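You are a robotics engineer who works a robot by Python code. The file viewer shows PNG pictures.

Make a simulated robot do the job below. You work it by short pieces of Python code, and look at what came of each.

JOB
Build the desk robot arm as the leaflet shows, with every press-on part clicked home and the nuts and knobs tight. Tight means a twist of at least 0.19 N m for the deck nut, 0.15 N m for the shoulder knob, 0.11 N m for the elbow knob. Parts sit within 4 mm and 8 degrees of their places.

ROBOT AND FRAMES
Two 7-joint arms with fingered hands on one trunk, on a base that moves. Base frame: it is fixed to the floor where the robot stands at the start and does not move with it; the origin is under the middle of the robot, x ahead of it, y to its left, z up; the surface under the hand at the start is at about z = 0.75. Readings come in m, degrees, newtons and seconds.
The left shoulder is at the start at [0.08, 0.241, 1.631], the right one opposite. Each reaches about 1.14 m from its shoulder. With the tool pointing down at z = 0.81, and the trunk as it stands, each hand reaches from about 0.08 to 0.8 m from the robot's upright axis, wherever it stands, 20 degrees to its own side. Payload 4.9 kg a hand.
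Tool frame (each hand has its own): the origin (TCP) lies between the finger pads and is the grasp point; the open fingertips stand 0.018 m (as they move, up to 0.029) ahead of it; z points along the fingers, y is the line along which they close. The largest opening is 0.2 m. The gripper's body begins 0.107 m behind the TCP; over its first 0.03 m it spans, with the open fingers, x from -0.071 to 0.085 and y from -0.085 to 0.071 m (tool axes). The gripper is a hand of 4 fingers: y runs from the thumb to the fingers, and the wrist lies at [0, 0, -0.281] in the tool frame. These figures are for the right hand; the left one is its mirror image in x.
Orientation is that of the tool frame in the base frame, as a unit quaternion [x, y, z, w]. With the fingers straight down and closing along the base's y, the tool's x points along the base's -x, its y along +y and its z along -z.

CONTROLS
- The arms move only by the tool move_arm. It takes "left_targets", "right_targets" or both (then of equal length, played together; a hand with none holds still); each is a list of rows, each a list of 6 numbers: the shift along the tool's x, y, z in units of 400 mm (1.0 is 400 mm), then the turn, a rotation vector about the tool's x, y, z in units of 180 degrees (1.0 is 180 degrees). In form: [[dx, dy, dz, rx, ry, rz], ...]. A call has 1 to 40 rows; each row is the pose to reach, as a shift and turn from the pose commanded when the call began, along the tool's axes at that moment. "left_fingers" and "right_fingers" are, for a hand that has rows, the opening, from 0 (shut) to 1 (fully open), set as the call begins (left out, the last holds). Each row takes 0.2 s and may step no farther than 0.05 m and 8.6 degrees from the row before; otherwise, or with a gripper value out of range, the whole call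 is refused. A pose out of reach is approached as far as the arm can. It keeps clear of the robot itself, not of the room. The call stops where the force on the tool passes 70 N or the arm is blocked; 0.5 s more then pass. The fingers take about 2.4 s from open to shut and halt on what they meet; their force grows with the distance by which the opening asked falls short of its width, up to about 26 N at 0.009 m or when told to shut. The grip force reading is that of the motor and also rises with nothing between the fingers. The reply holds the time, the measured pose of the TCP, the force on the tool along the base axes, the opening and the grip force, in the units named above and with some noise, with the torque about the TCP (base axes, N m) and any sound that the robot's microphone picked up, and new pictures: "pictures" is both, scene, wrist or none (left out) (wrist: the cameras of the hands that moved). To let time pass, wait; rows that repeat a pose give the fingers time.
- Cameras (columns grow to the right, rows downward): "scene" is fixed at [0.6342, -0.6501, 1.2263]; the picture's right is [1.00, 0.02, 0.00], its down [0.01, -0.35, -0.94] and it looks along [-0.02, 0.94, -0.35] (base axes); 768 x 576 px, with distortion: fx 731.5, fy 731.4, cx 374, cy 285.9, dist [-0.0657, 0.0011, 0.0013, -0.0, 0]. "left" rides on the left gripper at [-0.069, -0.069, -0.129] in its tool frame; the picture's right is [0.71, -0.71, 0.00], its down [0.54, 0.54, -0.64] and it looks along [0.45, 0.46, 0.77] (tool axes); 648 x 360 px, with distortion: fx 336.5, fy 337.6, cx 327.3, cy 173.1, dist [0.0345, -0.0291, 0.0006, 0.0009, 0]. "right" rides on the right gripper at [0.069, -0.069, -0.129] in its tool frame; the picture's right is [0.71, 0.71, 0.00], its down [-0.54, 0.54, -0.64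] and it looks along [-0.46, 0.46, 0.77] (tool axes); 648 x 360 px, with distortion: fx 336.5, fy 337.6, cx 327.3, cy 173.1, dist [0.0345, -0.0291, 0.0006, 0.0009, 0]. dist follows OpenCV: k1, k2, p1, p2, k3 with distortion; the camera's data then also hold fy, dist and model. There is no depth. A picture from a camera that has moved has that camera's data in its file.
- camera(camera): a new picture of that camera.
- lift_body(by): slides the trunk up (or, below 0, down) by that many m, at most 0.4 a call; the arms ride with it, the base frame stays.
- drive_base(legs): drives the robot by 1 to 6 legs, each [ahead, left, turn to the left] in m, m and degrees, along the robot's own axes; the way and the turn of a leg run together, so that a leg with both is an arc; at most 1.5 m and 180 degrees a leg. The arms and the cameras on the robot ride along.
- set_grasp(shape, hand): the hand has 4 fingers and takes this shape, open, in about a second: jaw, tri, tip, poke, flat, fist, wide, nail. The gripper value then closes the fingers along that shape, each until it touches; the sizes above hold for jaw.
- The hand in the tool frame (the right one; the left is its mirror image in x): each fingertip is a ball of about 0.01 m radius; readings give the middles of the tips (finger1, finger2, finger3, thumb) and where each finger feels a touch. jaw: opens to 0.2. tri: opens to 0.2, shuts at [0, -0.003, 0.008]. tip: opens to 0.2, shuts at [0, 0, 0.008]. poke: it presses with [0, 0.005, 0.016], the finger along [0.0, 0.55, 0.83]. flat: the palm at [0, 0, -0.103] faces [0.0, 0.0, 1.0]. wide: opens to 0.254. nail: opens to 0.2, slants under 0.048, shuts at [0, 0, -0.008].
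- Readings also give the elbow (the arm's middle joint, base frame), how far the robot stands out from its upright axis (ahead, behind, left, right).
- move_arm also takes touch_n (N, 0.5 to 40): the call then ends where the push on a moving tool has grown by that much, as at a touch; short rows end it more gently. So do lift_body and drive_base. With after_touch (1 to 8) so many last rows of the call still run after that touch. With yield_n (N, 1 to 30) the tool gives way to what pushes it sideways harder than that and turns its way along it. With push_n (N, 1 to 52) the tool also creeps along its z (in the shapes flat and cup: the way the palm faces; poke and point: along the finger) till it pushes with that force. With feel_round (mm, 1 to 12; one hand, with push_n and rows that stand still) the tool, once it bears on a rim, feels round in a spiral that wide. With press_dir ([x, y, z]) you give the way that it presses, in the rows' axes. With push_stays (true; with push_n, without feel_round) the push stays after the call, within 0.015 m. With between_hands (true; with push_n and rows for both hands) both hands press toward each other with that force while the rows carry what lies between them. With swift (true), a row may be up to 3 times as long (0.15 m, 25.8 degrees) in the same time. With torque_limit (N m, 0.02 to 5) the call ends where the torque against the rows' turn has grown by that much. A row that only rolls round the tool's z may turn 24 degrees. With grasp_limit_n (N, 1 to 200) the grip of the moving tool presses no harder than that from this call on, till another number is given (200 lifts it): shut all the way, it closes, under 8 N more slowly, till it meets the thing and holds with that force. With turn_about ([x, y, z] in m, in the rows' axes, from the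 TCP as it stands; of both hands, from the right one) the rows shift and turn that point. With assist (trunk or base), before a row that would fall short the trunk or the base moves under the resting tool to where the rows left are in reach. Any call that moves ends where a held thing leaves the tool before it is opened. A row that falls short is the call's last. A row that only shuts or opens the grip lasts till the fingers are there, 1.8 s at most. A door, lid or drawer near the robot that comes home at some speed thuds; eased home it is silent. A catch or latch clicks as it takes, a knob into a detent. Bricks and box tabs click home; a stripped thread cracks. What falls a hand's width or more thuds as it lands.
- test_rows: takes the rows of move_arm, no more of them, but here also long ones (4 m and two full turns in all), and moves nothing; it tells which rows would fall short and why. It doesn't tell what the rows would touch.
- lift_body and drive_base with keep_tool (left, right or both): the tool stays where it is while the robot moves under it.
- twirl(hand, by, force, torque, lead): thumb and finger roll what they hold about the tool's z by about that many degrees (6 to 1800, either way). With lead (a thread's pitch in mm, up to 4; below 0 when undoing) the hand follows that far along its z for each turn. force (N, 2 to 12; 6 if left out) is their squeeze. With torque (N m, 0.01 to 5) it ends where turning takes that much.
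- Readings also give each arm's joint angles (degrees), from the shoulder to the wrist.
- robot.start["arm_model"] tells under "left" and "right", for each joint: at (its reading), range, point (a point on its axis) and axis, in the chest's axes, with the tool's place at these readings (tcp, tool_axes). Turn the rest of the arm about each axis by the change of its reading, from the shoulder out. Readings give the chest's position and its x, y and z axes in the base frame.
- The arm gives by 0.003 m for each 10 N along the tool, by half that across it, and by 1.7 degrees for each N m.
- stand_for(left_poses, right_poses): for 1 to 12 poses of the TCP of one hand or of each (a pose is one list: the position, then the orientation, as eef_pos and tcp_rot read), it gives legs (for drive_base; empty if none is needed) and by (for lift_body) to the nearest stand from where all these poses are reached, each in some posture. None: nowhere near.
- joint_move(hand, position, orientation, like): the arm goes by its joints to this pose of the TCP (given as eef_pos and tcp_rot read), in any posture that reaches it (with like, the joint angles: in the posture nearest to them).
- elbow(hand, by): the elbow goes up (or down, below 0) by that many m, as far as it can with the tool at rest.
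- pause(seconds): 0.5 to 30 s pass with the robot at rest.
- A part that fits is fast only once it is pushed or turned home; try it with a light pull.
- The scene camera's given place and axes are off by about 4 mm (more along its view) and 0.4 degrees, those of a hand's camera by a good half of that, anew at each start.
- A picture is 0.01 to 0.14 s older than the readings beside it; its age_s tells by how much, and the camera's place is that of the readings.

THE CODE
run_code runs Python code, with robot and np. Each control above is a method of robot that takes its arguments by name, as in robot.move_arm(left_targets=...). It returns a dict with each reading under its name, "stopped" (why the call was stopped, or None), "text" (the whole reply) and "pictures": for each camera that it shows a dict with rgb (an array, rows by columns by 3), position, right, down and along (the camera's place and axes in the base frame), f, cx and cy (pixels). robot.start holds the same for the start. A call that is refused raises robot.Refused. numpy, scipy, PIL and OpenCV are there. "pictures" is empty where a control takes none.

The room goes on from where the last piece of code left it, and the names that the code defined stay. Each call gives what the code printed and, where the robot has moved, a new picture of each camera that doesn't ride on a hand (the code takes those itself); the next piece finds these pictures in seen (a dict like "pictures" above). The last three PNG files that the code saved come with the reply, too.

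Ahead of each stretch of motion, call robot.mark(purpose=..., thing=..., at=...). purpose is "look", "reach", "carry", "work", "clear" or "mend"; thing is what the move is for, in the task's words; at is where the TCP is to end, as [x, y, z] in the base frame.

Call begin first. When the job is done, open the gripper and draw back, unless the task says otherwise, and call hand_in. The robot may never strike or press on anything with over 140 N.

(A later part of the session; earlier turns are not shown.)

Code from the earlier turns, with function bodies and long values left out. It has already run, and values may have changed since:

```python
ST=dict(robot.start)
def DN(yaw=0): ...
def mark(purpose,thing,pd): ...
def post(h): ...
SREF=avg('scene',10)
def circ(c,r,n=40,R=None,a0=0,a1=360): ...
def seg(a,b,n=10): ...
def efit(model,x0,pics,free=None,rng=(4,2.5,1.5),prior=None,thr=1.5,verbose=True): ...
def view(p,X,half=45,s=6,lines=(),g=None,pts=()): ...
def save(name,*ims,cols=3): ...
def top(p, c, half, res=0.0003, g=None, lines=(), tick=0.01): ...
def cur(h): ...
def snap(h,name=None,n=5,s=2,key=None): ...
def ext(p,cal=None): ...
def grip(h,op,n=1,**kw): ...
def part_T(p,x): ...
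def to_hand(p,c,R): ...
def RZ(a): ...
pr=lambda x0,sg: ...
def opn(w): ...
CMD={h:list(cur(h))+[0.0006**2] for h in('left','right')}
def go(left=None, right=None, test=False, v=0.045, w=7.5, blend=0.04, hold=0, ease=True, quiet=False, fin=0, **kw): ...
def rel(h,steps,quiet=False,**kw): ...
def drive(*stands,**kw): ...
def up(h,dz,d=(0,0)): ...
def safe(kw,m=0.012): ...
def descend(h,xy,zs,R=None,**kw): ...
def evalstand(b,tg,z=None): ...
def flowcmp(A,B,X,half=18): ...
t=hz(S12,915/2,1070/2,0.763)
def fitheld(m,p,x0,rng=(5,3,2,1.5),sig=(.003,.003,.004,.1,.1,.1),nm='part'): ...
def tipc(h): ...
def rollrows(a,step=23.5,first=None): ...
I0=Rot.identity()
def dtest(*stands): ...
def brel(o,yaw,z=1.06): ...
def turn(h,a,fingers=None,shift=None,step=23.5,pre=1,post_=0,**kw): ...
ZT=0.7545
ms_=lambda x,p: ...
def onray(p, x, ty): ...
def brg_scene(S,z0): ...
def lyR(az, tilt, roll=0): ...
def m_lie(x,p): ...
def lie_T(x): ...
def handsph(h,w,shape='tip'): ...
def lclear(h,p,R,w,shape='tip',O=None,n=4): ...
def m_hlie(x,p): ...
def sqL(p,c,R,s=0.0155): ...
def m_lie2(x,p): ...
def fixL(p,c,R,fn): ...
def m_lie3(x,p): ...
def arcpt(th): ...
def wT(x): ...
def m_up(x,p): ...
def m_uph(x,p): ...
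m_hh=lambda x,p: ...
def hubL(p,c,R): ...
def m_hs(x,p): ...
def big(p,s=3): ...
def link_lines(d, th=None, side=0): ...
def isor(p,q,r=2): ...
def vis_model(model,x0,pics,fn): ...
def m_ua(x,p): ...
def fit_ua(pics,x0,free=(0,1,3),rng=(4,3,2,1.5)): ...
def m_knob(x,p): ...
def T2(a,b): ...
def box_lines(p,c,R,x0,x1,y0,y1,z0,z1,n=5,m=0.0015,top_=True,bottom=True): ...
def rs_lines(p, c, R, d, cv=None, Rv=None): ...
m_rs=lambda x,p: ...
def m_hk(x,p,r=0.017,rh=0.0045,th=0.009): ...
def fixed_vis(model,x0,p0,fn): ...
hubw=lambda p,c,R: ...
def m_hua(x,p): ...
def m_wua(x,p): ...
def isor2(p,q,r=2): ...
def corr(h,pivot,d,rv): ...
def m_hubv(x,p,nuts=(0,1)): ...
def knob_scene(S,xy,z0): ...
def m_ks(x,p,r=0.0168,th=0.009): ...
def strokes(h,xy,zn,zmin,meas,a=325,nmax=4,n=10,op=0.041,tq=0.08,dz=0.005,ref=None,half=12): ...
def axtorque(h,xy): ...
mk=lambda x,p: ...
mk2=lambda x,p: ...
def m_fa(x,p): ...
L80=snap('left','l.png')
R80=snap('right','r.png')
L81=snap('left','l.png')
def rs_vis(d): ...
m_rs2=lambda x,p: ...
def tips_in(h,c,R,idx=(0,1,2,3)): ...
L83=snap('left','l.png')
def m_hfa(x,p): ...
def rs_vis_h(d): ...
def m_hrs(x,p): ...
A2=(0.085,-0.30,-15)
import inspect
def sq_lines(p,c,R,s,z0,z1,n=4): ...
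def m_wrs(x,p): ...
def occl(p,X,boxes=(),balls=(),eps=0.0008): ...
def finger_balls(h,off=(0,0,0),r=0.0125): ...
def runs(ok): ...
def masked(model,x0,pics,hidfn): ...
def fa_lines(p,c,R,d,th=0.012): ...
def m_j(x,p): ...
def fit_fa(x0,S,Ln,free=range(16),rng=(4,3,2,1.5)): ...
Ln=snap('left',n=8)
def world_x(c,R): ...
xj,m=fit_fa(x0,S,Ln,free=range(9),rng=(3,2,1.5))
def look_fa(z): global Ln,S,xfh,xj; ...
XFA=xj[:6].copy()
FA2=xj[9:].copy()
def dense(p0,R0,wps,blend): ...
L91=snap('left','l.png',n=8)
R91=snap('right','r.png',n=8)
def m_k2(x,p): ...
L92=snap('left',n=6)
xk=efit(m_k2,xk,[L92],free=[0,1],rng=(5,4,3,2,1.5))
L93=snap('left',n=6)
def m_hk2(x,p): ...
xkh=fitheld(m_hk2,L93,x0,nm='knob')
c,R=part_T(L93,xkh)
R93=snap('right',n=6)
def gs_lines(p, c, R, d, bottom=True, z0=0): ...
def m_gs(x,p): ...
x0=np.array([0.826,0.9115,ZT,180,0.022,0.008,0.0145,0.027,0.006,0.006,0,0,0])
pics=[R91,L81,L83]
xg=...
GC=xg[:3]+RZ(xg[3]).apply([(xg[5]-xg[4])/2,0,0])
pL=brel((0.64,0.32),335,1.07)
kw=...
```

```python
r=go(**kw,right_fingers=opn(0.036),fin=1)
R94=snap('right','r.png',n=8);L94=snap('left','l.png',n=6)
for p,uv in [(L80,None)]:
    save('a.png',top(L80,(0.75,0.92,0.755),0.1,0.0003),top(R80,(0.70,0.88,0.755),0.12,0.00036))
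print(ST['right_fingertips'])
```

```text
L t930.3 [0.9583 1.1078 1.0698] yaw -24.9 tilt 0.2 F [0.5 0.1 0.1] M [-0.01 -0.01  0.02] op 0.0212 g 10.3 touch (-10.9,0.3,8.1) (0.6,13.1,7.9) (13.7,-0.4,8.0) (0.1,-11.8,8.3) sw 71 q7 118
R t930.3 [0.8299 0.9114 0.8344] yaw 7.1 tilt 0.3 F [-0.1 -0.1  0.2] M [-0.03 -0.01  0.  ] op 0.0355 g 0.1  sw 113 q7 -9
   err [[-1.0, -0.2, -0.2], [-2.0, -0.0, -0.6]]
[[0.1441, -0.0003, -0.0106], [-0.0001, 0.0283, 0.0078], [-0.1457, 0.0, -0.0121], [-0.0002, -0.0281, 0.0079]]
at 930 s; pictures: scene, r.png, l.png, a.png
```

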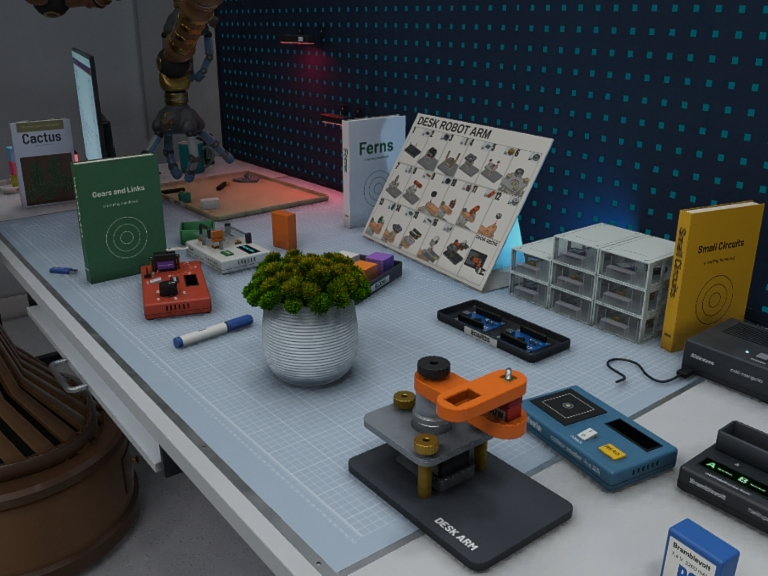

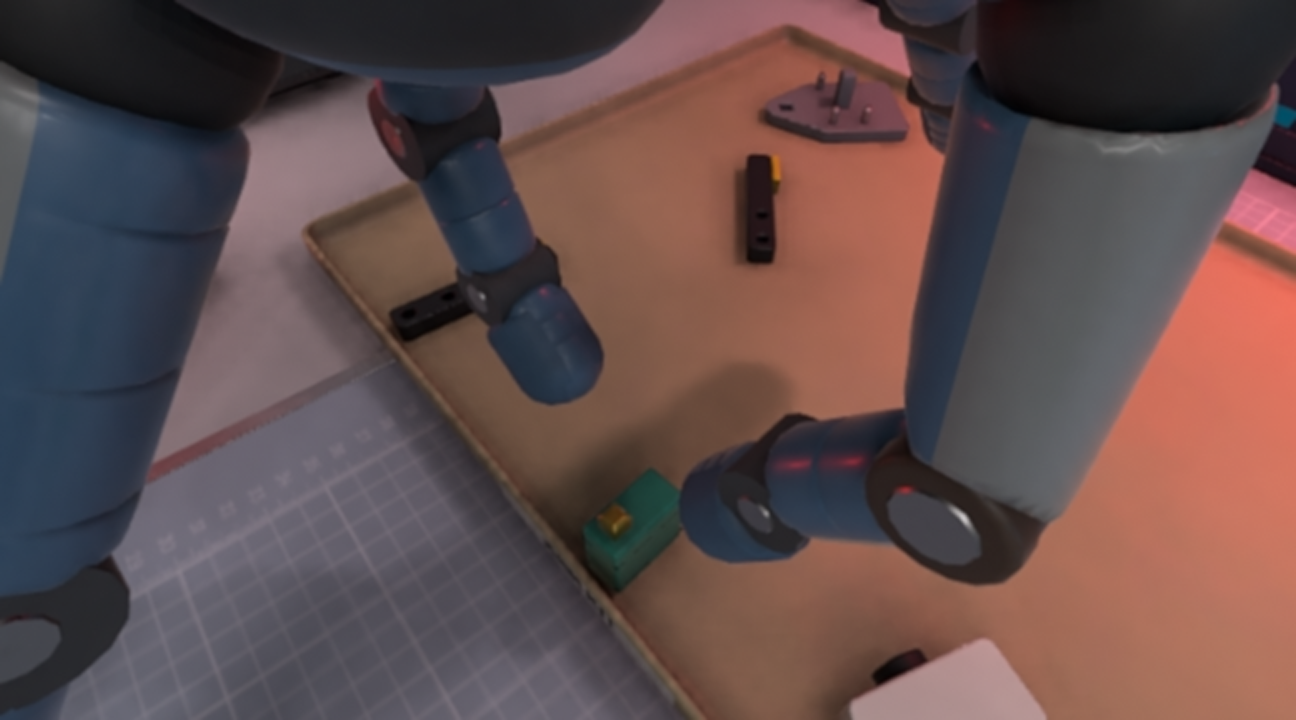

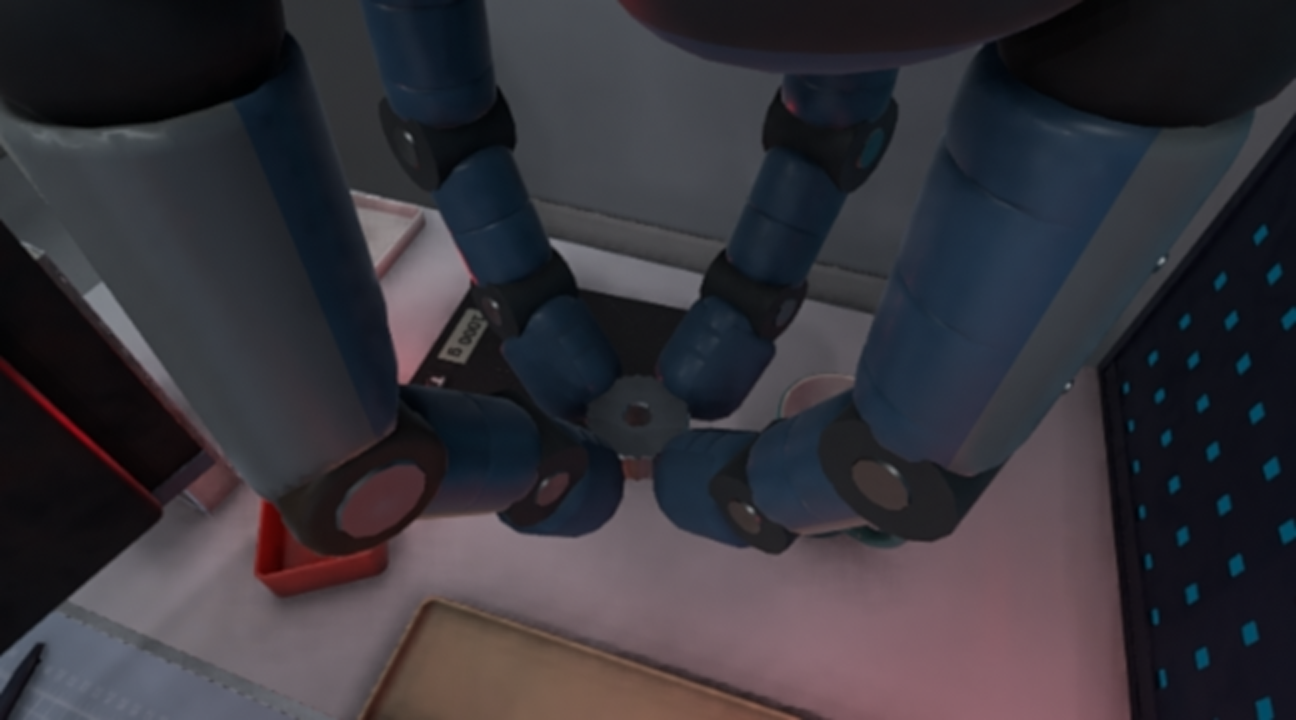

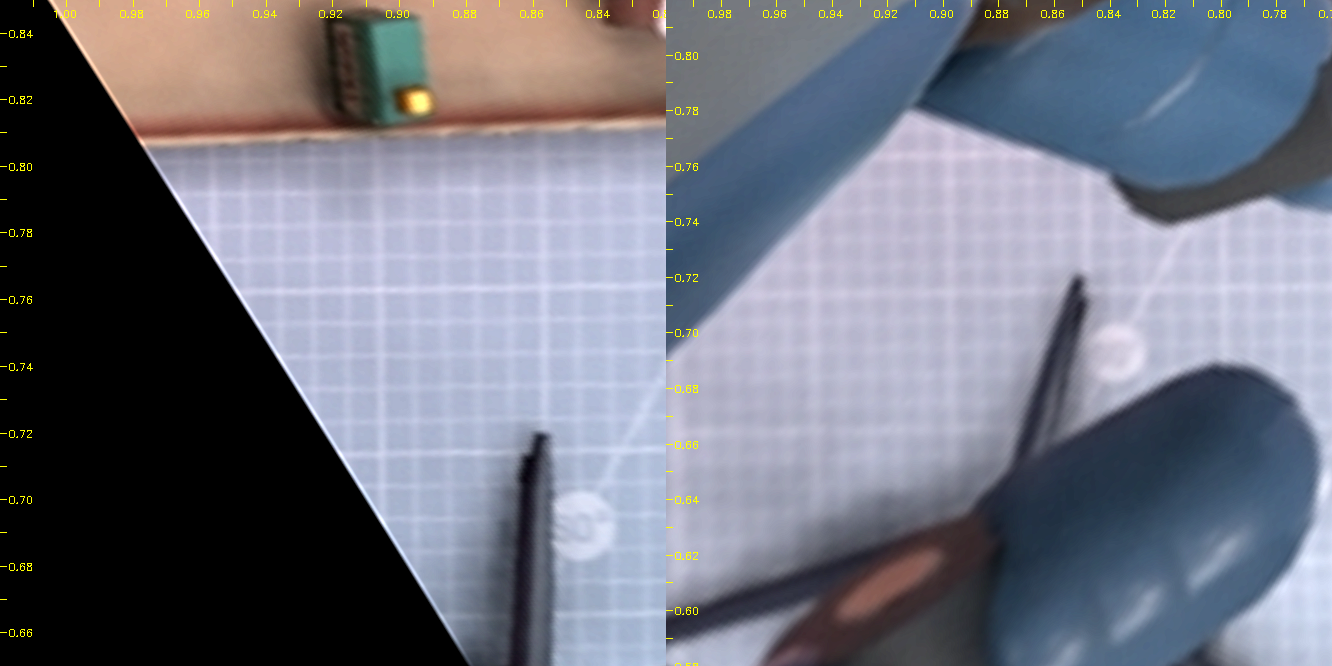

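```python
def m_gs1(x,p): return gs_lines(p,np.array(x[:3]),RZ(x[3]),x[4:10])
fb=finger_balls('right');m=masked(m_gs1,xg[:10],[R94],lambda p,i,l:occl(p,l,(),fb))
xg1=efit(m,xg[:10],[R94],free=[0,1,3],rng=(4,3,2,1.5))
GC=xg1[:3]+RZ(xg1[3]).apply([(xg1[5]-xg1[4])/2,0,0]);print(GC,tipc('right'))
c,R=wT(XFA);off=xj[6:9];a,b,pw=FA2[4:7]
Ls=[c-off+R.apply(l) for dz in(0.006,0.009) for l in [seg((a,pw/2,-dz),(b,pw/2,-dz),6),seg((b,-pw/2,-dz),(b,pw/2,-dz),4)]]
save('a.png',view(R94,GC+[0,0,0.015],45,7,lines=m(xg1,R94)),view(Ln,c+R.apply([0.058,0,0]),45,7,lines=Ls))
```

```text
fit [  0.8224   0.9121   0.7545 187.9045   0.0224   0.0067   0.0137   0.0272   0.0064   0.0069] n 52/60 med 0.37 px
[0.8302 0.9131 0.7545] [0.8307 0.9116]
at 930 s; pictures: a.png
```

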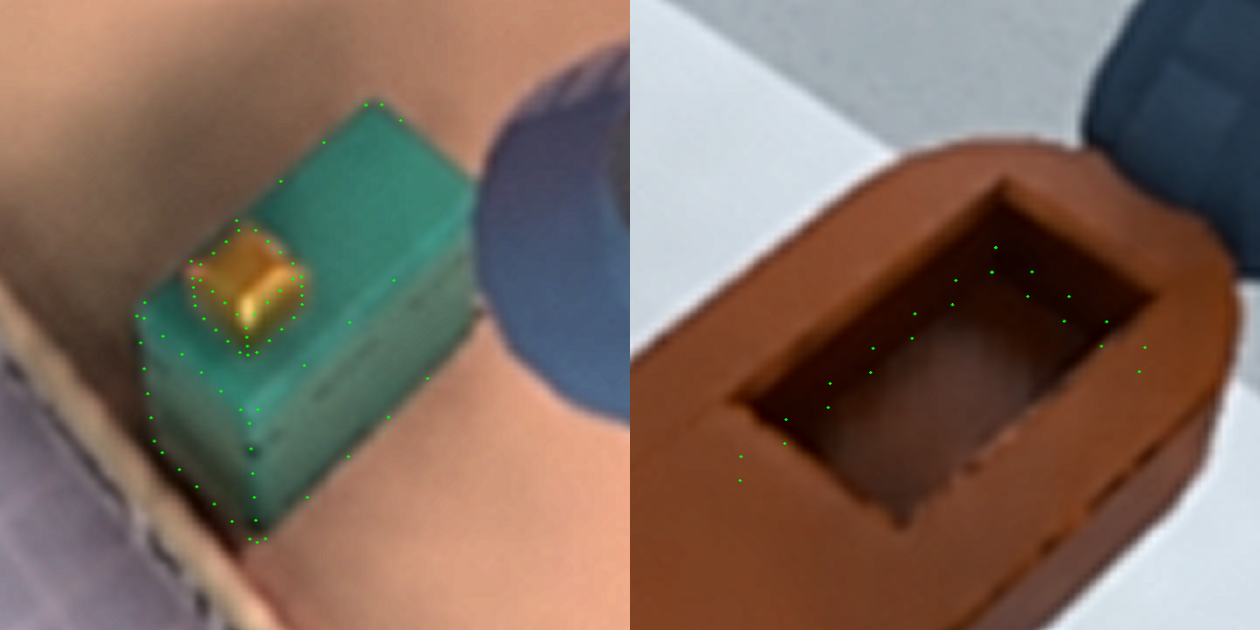

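```python
d=GC[:2]-tipc('right');p=CMD['right'][0]
r=descend('right',p[:2]+0.7*d,[0.826,0.814,0.803,0.795,0.790,0.787,0.7855,0.7855],R=DN(7.5),touch_n=3)
R95=snap('right',n=8)
fb=finger_balls('right');m=masked(m_gs1,xg1,[R95],lambda p,i,l:occl(p,l,(),fb))
xg2=efit(m,xg1,[R95],free=[0,1,3],rng=(5,4,3,2,1.5))
GC=xg2[:3]+RZ(xg2[3]).apply([(xg2[5]-xg2[4])/2,0,0]);print(GC,tipc('right'),tips_in('right',GC,RZ(xg2[3])))
save('a.png',view(R95,GC+[0,0,0.015],70,5,lines=m(xg2,R95)))
```

```text
R t932.9 [0.8315 0.9127 0.785 ] yaw 7.4 tilt 0.1 F [0.5 0.8 0.3] M [-0.01 -0.01  0.01] op 0.0355 g 0.1  sw 112 q7 -11
fit [  0.8236   0.9122   0.7545 186.5986   0.0224   0.0067   0.0137   0.0272   0.0064   0.0069] n 58/70 med 0.26 px
[0.8314 0.9131 0.7545] [0.8323 0.9129] [[ 144.1    2.8   41.2]
 [   0.3  -27.9   22.7]
 [-145.7   -1.5   42.4]
 [  -0.6   28.5   22.5]]
at 933 s; pictures: scene, a.png
```

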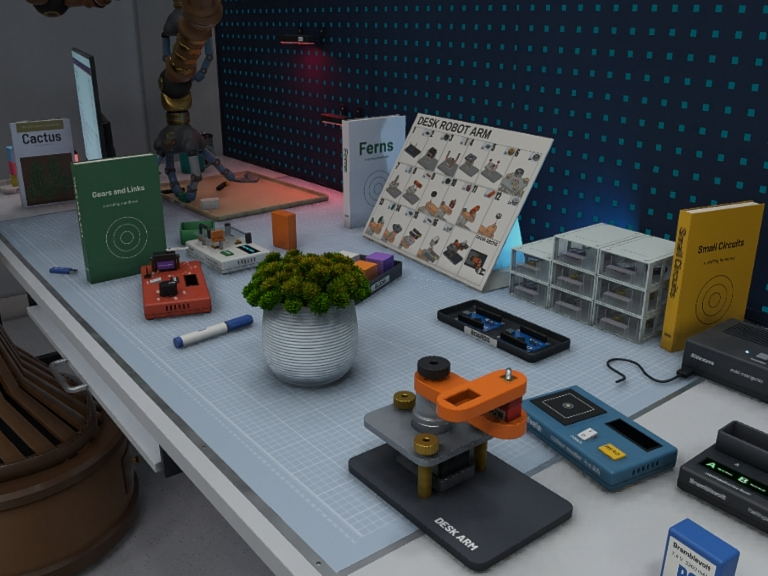

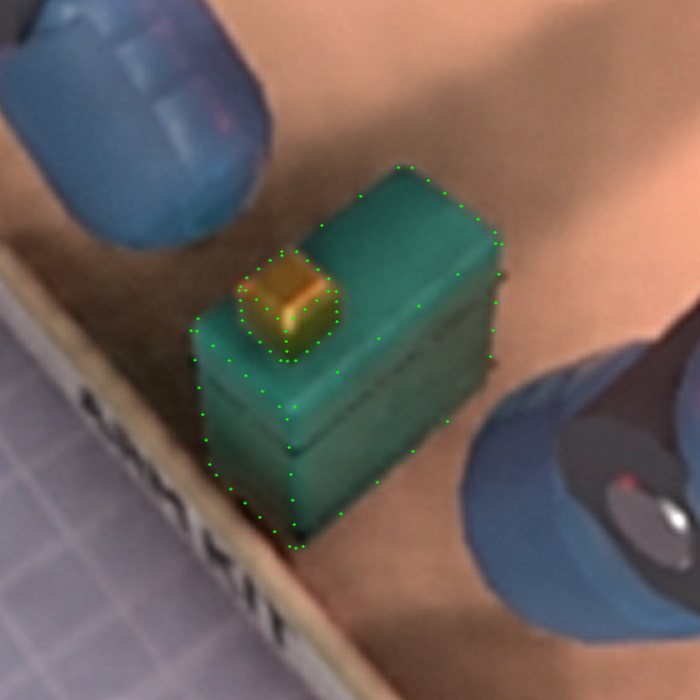

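```python
r=grip('right',0.0,grasp_limit_n=14)
print(ST['right_fingertips'])
mark('carry','green wrist servo',brel((0.64,-0.15),-5,1.09)[0])
r=rel('right',[(0,0,z) for z in(0.006,0.014,0.026,0.04)])
R96=snap('right',n=8);GS=xg2[4:10].copy()
def m_hgs(x,p):
    c,R=part_T(p,x);return gs_lines(p,c,R,GS)
def fit_gs(p,x0,rng=(5,4,3,2,1.5)):
    fb=finger_balls('right',r=0.0115);m=masked(m_hgs,x0,[p],lambda p,i,l:occl(p,l,(),fb));return fitheld(m,p,x0,rng=rng,nm='green'),m
xgh,m=fit_gs(R96,to_hand(R95,xg2[:3],RZ(xg2[3])));c,R=part_T(R96,xgh)
save('a.png',view(R96,c+[0.008,0,0.015],70,5,lines=m(xgh,R96)))
```

```text
R t934.5 [0.8315 0.9126 0.785 ] yaw 7.4 tilt 0.1 F [0.1 0.  0.4] M [-0.02 -0.01  0.04] op 0.01 g 14.0 touch - (0.8,9.6,7.1) - (0.0,-6.5,8.5) sw 112 q7 -11
[[0.1332, -0.0005, -0.0018], [-0.0003, 0.0157, 0.008], [-0.1328, 0.0004, -0.0028], [0.0, -0.0127, 0.0076]]
R t935.8 [0.8297 0.9105 0.8264] yaw 7.4 tilt 0.1 F [-0.4  0.1  0.1] M [-0.01 -0.01  0.02] op 0.0098 g 14.2 touch - (-0.1,8.4,8.0) - (0.0,-6.2,8.3) sw 112 q7 -9
green [0.8229 0.9127 0.7942] axis [-0.1  0.5] yaw -172.0 in hand [ 6.5  3.  32.2]
at 936 s; pictures: scene, a.png
```

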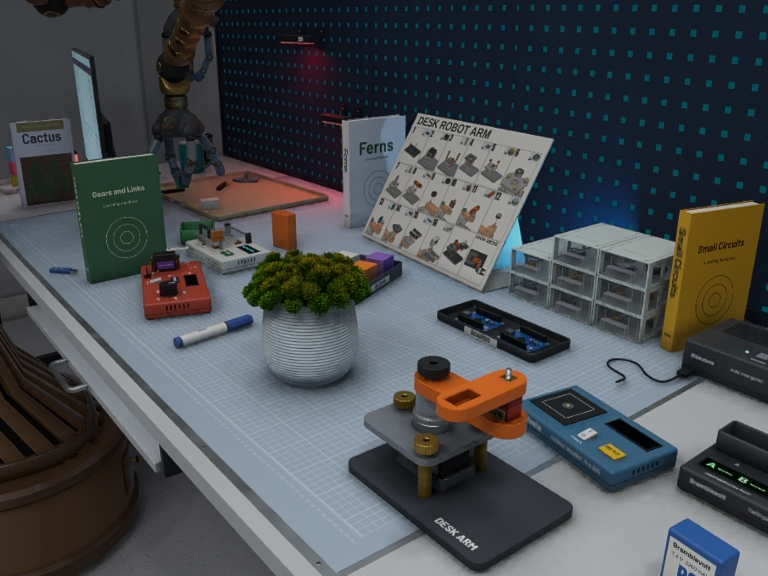

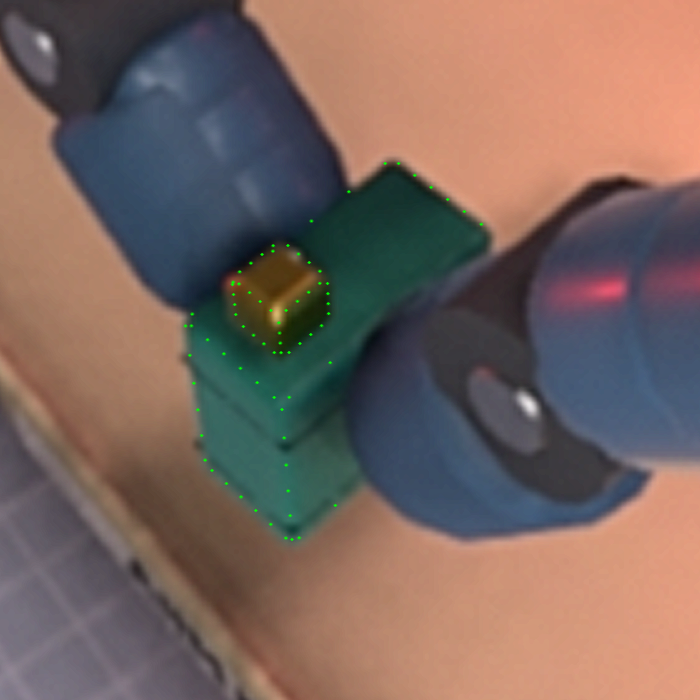

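```python
xgh=onray(R96,xgh,0.0015)
pR=brel((0.63,-0.22),5,1.09)
kw=dict(right=[up('right',0.12,(0.02,-0.03)),pR])
safe(kw);r=go(**kw)
print(dtest(A2),post('left'),post('right'))
print(evalstand(A2,[('left',(0.552,-0.497,0.93),330),('right',(0.494,-0.498,0.94),0)]))
```

```text
check right ('monitor', 0.077) monitor 0.077 ikerr 0.00 q [  47  103 -110  111   95  -67  -41]
13 every row is in reach
R t938.9 [0.883  0.5728 1.0896] yaw 5.2 tilt 0.1 F [0.9 0.3 0.2] M [ 0.03  0.02 -0.01] op 0.0098 g 14.1 touch - (0.9,9.2,7.9) - (-0.2,-5.9,8.0) sw 120 q7 -42
   err [[-1.2, -0.3, -0.4]]
('monitor', 0.059, 0.059, 'left', np.float64(0.21)) (np.float64(70.7), ('monitor', 0.161, 0.161)) (np.float64(120.4), ('ferns', 0.084, 0.187))
[('l', 'e0.0 q4 107 q7 162', ('plant', 0.213, 0.625)), ('r', 'e0.0 q4 127 q7 0', ('plant', 0.276, 1.028))]
at 939 s; pictures: scene
```

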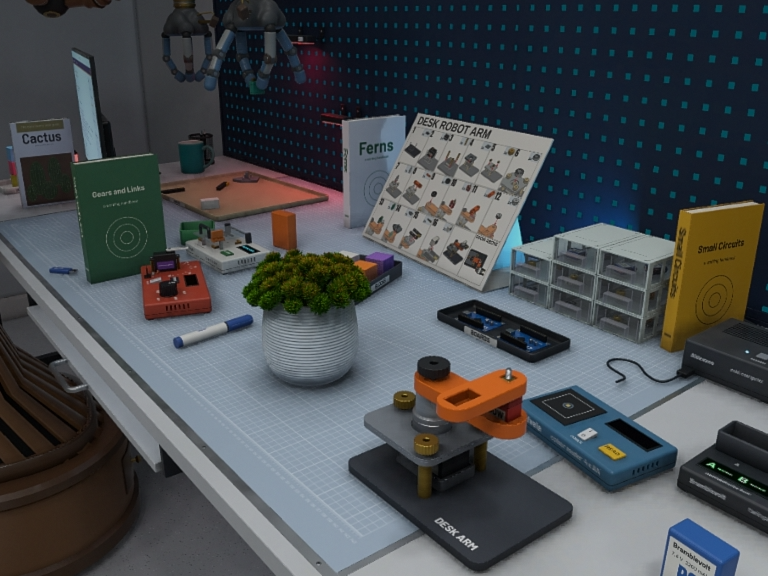

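```python
mark('carry','silver elbow knob onto the elbow stud',[0.552,-0.497,0.94])
r=drive(A2)
L95=snap('left',n=6);R97=snap('right','r.png',n=6)
xkh=fitheld(m_hk2,L95,xkh,nm='knob');xgh,m=fit_gs(R97,xgh)
S=snap('scene',n=8);SE0=S
print(flowcmp(SREF,S,t))
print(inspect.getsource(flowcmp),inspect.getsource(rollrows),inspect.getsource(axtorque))
```

```text
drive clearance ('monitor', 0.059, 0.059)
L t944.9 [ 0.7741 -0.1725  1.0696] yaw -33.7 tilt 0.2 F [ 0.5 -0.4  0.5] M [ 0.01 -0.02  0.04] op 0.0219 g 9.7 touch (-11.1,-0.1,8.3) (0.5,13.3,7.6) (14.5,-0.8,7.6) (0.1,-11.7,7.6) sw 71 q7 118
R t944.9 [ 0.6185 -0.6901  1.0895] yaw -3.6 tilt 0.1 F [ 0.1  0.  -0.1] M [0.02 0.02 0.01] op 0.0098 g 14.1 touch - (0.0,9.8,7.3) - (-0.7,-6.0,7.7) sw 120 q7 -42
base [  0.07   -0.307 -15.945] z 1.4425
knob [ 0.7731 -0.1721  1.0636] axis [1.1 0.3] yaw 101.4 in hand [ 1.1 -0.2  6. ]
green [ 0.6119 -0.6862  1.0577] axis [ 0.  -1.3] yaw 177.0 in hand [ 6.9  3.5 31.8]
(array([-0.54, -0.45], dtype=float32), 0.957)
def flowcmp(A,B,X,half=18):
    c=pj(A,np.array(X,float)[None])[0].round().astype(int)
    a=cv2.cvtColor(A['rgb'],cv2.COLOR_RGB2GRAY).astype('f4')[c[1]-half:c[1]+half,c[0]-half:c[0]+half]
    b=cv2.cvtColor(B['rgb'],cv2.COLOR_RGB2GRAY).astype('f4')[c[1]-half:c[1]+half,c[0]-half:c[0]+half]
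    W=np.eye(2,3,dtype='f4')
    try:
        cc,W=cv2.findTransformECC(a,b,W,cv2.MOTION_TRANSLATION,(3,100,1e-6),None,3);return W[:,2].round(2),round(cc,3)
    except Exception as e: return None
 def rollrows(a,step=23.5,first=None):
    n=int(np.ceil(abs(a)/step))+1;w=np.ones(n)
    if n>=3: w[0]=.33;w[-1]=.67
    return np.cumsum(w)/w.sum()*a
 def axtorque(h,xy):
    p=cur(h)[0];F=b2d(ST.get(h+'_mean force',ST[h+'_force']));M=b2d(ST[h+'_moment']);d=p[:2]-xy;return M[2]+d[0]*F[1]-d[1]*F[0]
at 945 s; pictures: scene, r.png
```

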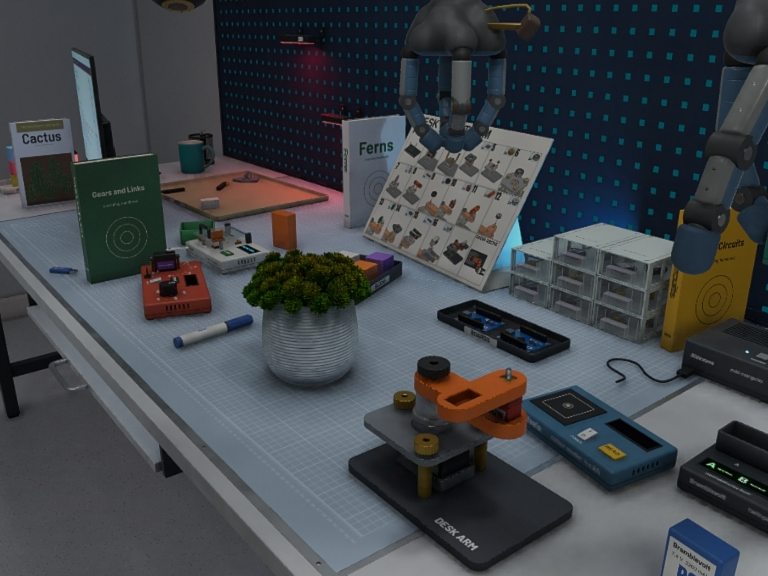

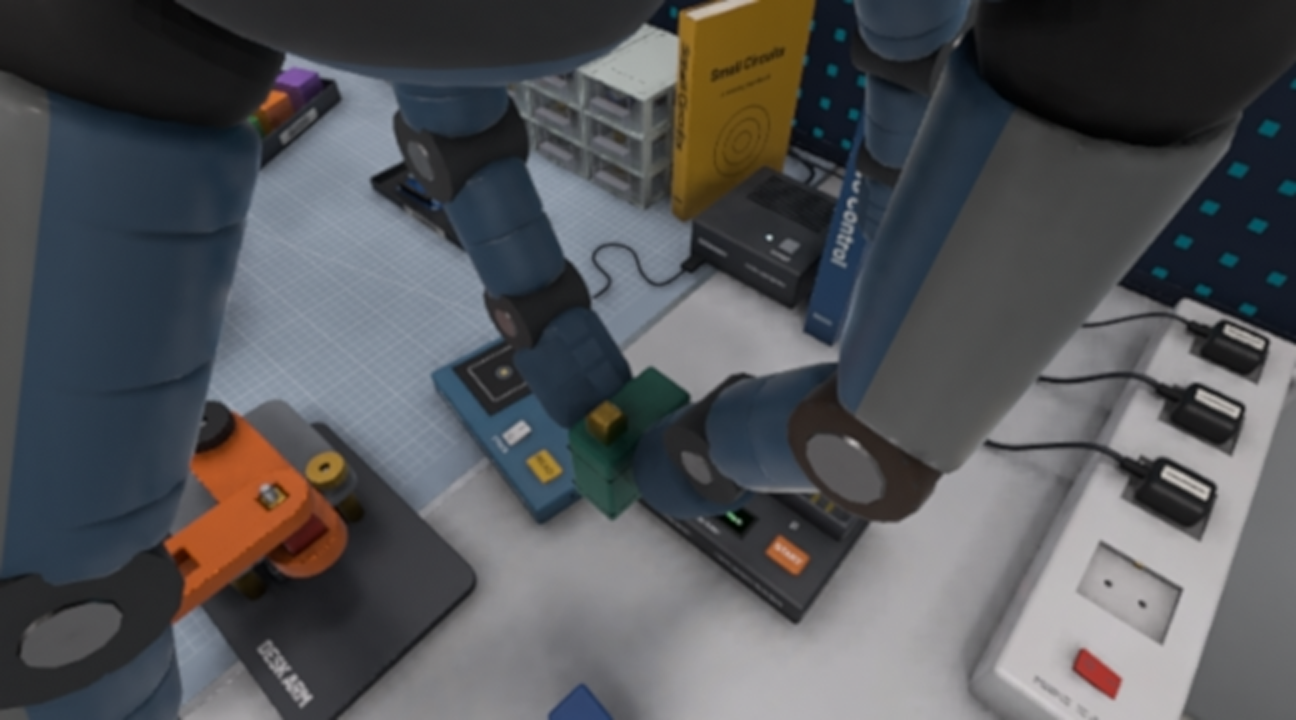

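```python
print([j['range'] for j in robot.start['arm_model']['left']['joints']] if 'joints' in robot.start['arm_model']['left'] else robot.start['arm_model']['left'].keys())
EL=np.array([0.5525,-0.4974])
Rl=DN(-40);pl=np.r_[EL,0.962]-Rl.apply([0.0008,0,0])
kw=dict(left=[(np.array([0.575,-0.46,1.03]),DN(-39)),(pl,Rl)],right=[(np.array([0.615,-0.755,1.09]),DN(0))])
safe(kw)
r=go(**kw,v=0.04,fin=1)
S=snap('scene',n=8);L96=snap('left','l.png',n=8);R98=snap('right',n=6)
xkh=fitheld(m_hk2,L96,xkh,nm='knob');c,R=part_T(L96,xkh)
stud=[circ((*EL,0.9215),0.003,10),circ((*EL,0.9095),0.003,10)]
cu,Ru=wT(XFA)
save('a.png',view(S,np.r_[EL,0.93],54,6,lines=m_hk2(xkh,L96)+stud),view(L96,np.r_[EL,0.93],80,4,lines=m_hk2(xkh,L96)+stud+fa_lines(L96,cu,Ru,FA2)),view(R98,np.r_[EL,0.93],40,8,lines=stud+fa_lines(R98,cu,Ru,FA2)))
```

```text
dict_keys(['at', 'range', 'point', 'axis', 'slides', 'tcp', 'tool_axes'])
 check left ('plant', 0.125) monitor 0.402 ikerr 0.00 q [ 23  63 -96 110  62 -94 153]
 check right ('yellow', 0.437) monitor 1.189 ikerr 0.00 q [  50  108 -116  109  101  -61  -54]
12 every row is in reach
L t949.1 [ 0.5547 -0.4967  0.9631] yaw -39.9 tilt 0.4 F [0.5 0.9 0.8] M [ 0.    0.   -0.04] op 0.0222 g 10.3 touch (-11.2,-0.4,8.5) (-0.2,13.6,8.3) (14.3,-0.6,8.5) (0.1,-11.8,7.4) sw 69 q7 153
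R t949.1 [ 0.613  -0.7529  1.0903] yaw -0.2 tilt 0.1 F [ 0.9 -0.8 -0.8] M [-0.03  0.03  0.  ] op 0.0093 g 14.0 touch - (-0.1,8.5,8.0) - (0.5,-6.3,8.2) sw 120 q7 -53
   err [[1.6, 1.2, 1.1], [-2.0, 2.1, 0.3]]
knob [ 0.5535 -0.4976  0.9591] axis [0.4 1.6] yaw 95.3 in hand [ 0.3 -1.4  3.9]
at 949 s; pictures: scene, l.png, a.png
```

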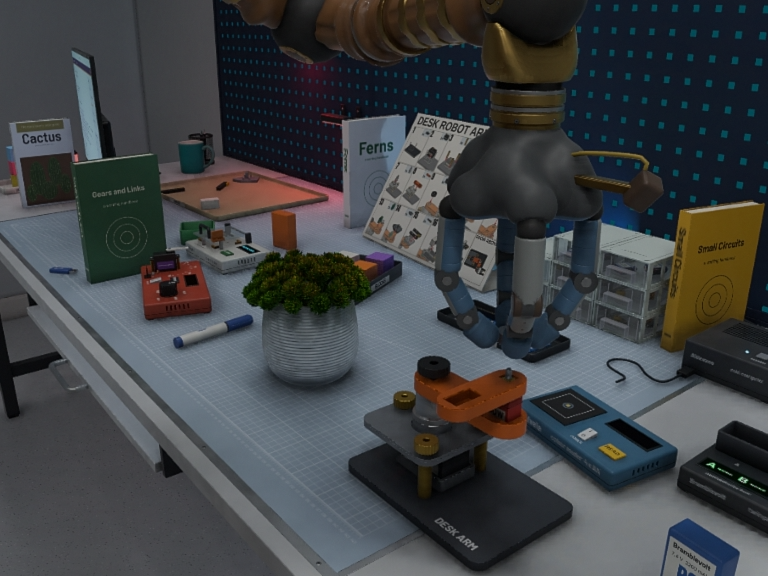

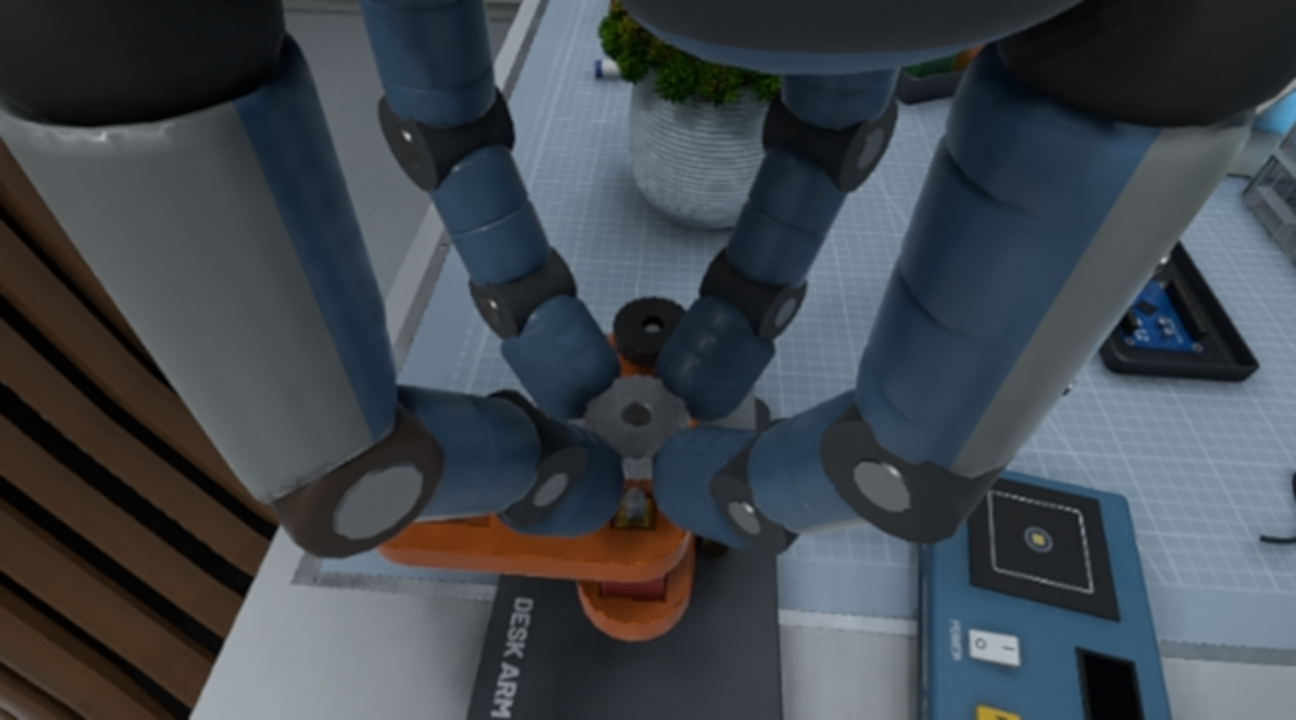

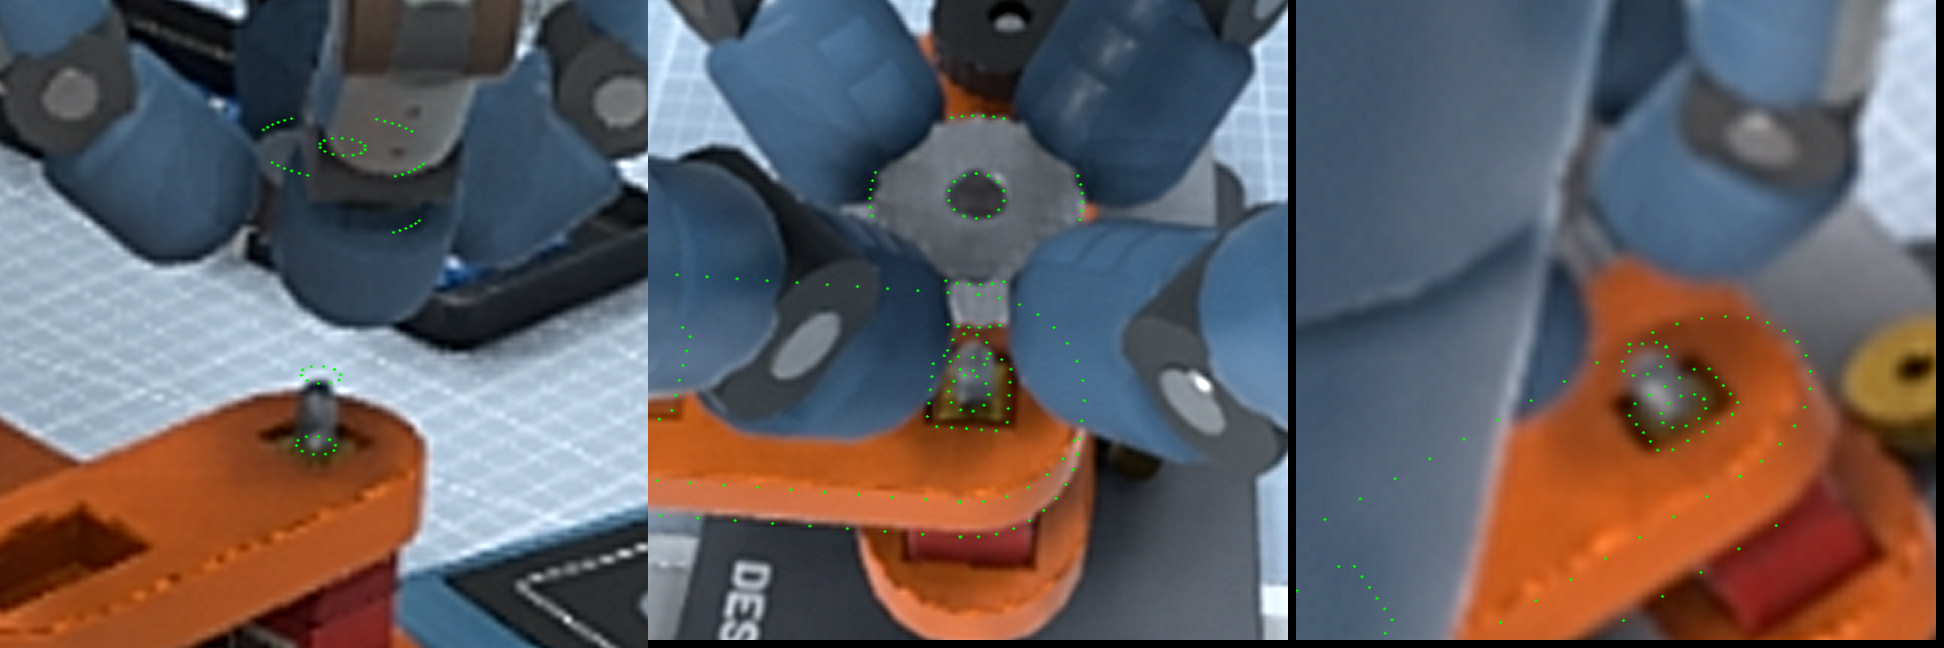

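```python
def ball_arc(p,c,r,a0,a1,n=10):
    # silhouette; angle 0 = picture right, 90 = picture down
    Rc,o=ext(p);d=(c-o)/np.linalg.norm(c-o);u=Rc[0]-d*(Rc[0]@d);u/=np.linalg.norm(u);v=np.cross(d,u);a=np.radians(np.linspace(a0,a1,n+1))
    return c+r*(np.cos(a)[:,None]*u+np.sin(a)[:,None]*v)
def hand_off(h,Lp,S,fixed,extra_boxes=(),x0=(0,0,0),rng=(4,3,2,1.5),rb=0.0113):
    pt,Rt=Lp['tcp'];T=[pt+Rt.apply(t_) for t_ in Lp['tips']];fb=finger_balls(h,r=0.012)
    def mod(x,p):
        if p['cam']=='scene': return [ball_arc(p,t_+x[:3],x[3],50,130,8) for t_ in T]
        return [l-x[:3] for l in fixed(p)]
    def hid(p,i,l):
        if p['cam']=='scene':
            k=len(fb)//4;return occl(p,l,(),fb[:k*i]+fb[k*(i+1):])
        return occl(p,l,extra_boxes,fb)
    x0=np.r_[x0,rb];m=masked(mod,x0,[Lp,S],hid);x=efit(m,x0,[Lp,S],rng=rng,prior=pr(x0,[.004]*3+[.0005]));return x,m
kb=[(c,I0,(-.011,-.011,-.012),(.011,.011,0))]
x,m=hand_off('left',L96,S,lambda p:fa_lines(p,cu,Ru,FA2),kb)
kx=onray(L96,xkh,-0.0002);c,R=part_T(L96,kx);print(kx[:3],'knob-stud',((c+x[:3])[:2]-EL)*1e3,c[2]+x[2])
save('a.png',view(S,np.r_[EL,0.93],54,6,lines=m(x,S)),view(L96,np.r_[EL,0.93],80,4,lines=m(x,L96)))
```

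```text
fit [-0.0008 -0.0003 -0.0014  0.0141] n 75/84 med 0.37 px
[ 0.0016 -0.0002  0.0063] knob-stud [0.1389 1.2309] 0.9553921516770995
at 949 s; pictures: a.png
```

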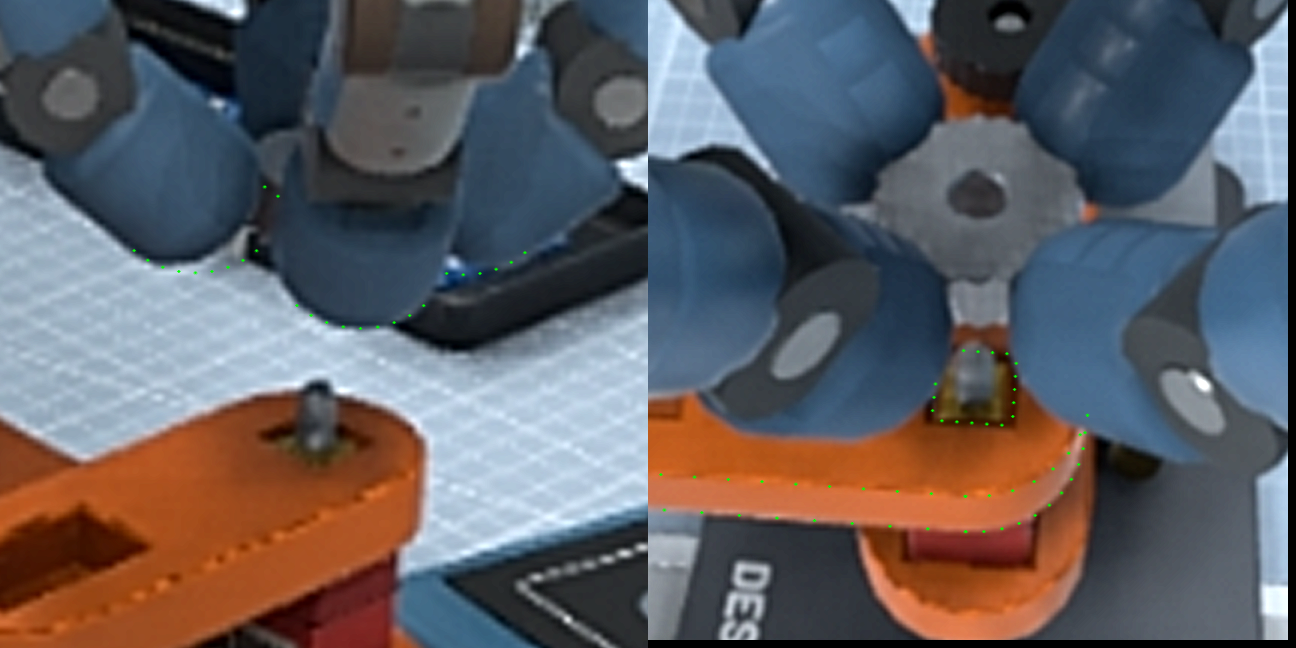

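```python
p=CMD['left'][0];dz=cur('left')[0][2]-p[2]
r=descend('left',p[:2]+[0,-0.0006],[z-dz for z in(0.957,0.951,0.947,0.944,0.942,0.940,0.938,0.936,0.934,0.932)],touch_n=2)
S=snap('scene',n=8);L97=snap('left',n=8)
xk_=fitheld(m_hk2,L97,kx,nm='knob');c,R=part_T(L97,xk_)
save('a.png',view(S,np.r_[EL,0.925],54,6),view(L97,np.r_[EL,0.925],80,4,lines=fa_lines(L97,cu,Ru,FA2)))
```

```text
STOPPED: stopped in row 10 (left hand): the force on the tool changed by as much as was asked; the commanded pose now lies on the row's line, as far along as the tool got
L t951.7 [ 0.5549 -0.4966  0.9351] yaw -40.0 tilt 0.3 F [-2.2 -1.3  0.8] M [-0.06 -0.03  0.02] op 0.0218 g 9.5 touch (-10.4,-0.2,8.6) (-0.7,12.9,6.8) (13.9,-1.8,7.9) (0.5,-13.1,7.5) sw 68 q7 152
knob [ 0.5538 -0.4974  0.9307] axis [-0.7  1.3] yaw 95.3 in hand [ 0.3 -1.4  4.4]
at 952 s; pictures: scene, a.png
```

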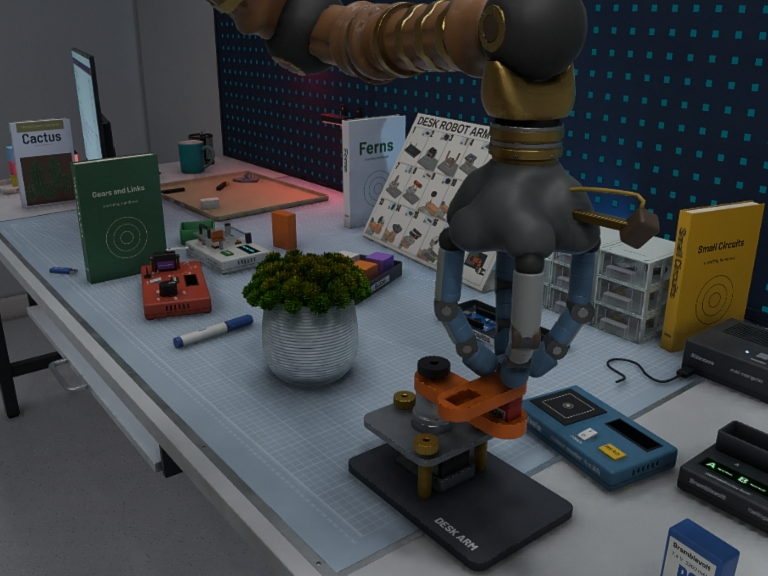

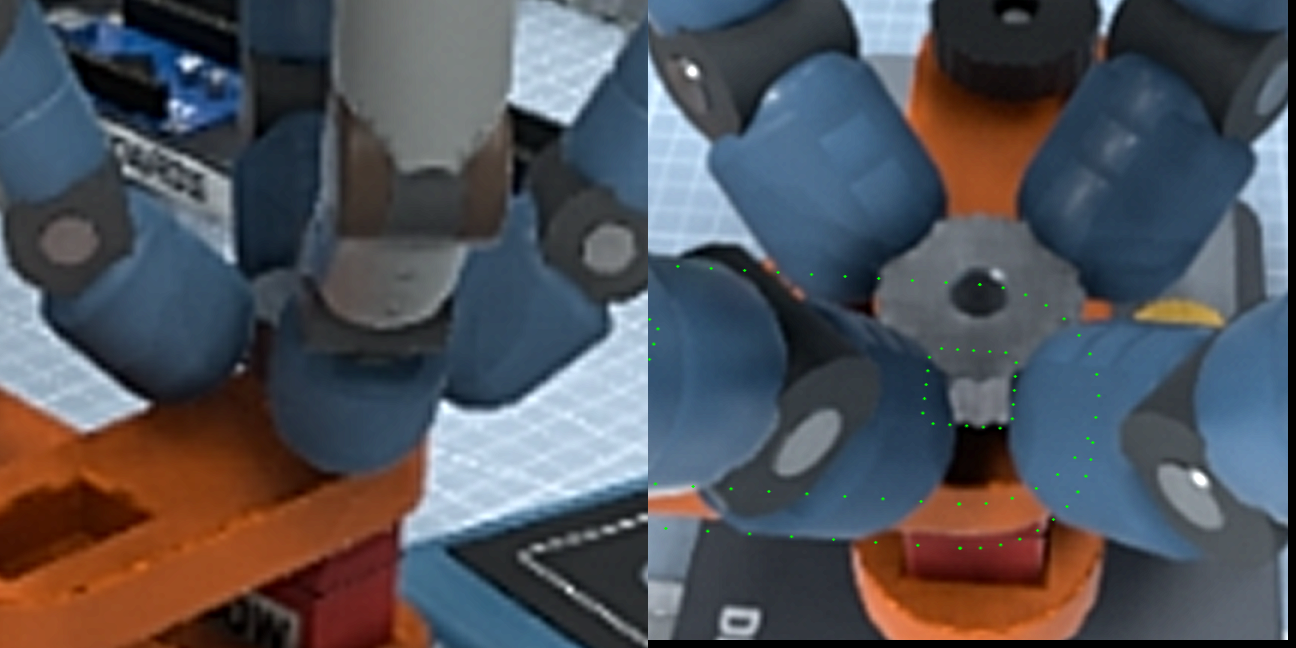

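```python
mark('work','screw on the silver elbow knob',[0.5525,-0.4974,0.931])
SE1=S
r=turn('left',305,shift=np.array([-0.0005,-0.0003,-0.0015]),torque_limit=0.08)
S=snap('scene',n=8);L98=snap('left',n=8)
xk_=fitheld(m_hk2,L98,kx,nm='knob')
print(flowcmp(SE0,S,np.array([0.50,-0.51,0.905]),12),flowcmp(SREF,S,t))
save('a.png',view(S,np.r_[EL,0.925],54,6),view(L98,np.r_[EL,0.925],80,4,lines=fa_lines(L98,cu,Ru,FA2)))
```

```text
L t955.1 [ 0.555  -0.497   0.9332] yaw 14.8 tilt 0.1 F [-0.3  2.5  0. ] M [0.05 0.01 0.02] op 0.0219 g 10.1 touch (-12.2,0.5,8.3) (0.8,13.3,7.7) (13.0,-0.1,7.3) (0.6,-12.3,8.7) sw 112 q7 -140
    turned 305 (np.float64(112.3), ('plant', 0.272, 0.727))
knob [ 0.5548 -0.4973  0.9284] axis [0.4 0.8] yaw 149.4 in hand [ 0.3 -0.2  4.8]
(array([-4.4 ,  3.33], dtype=float32), 0.649) (array([-0.53, -0.45], dtype=float32), 0.961)
at 955 s; pictures: scene, a.png
```

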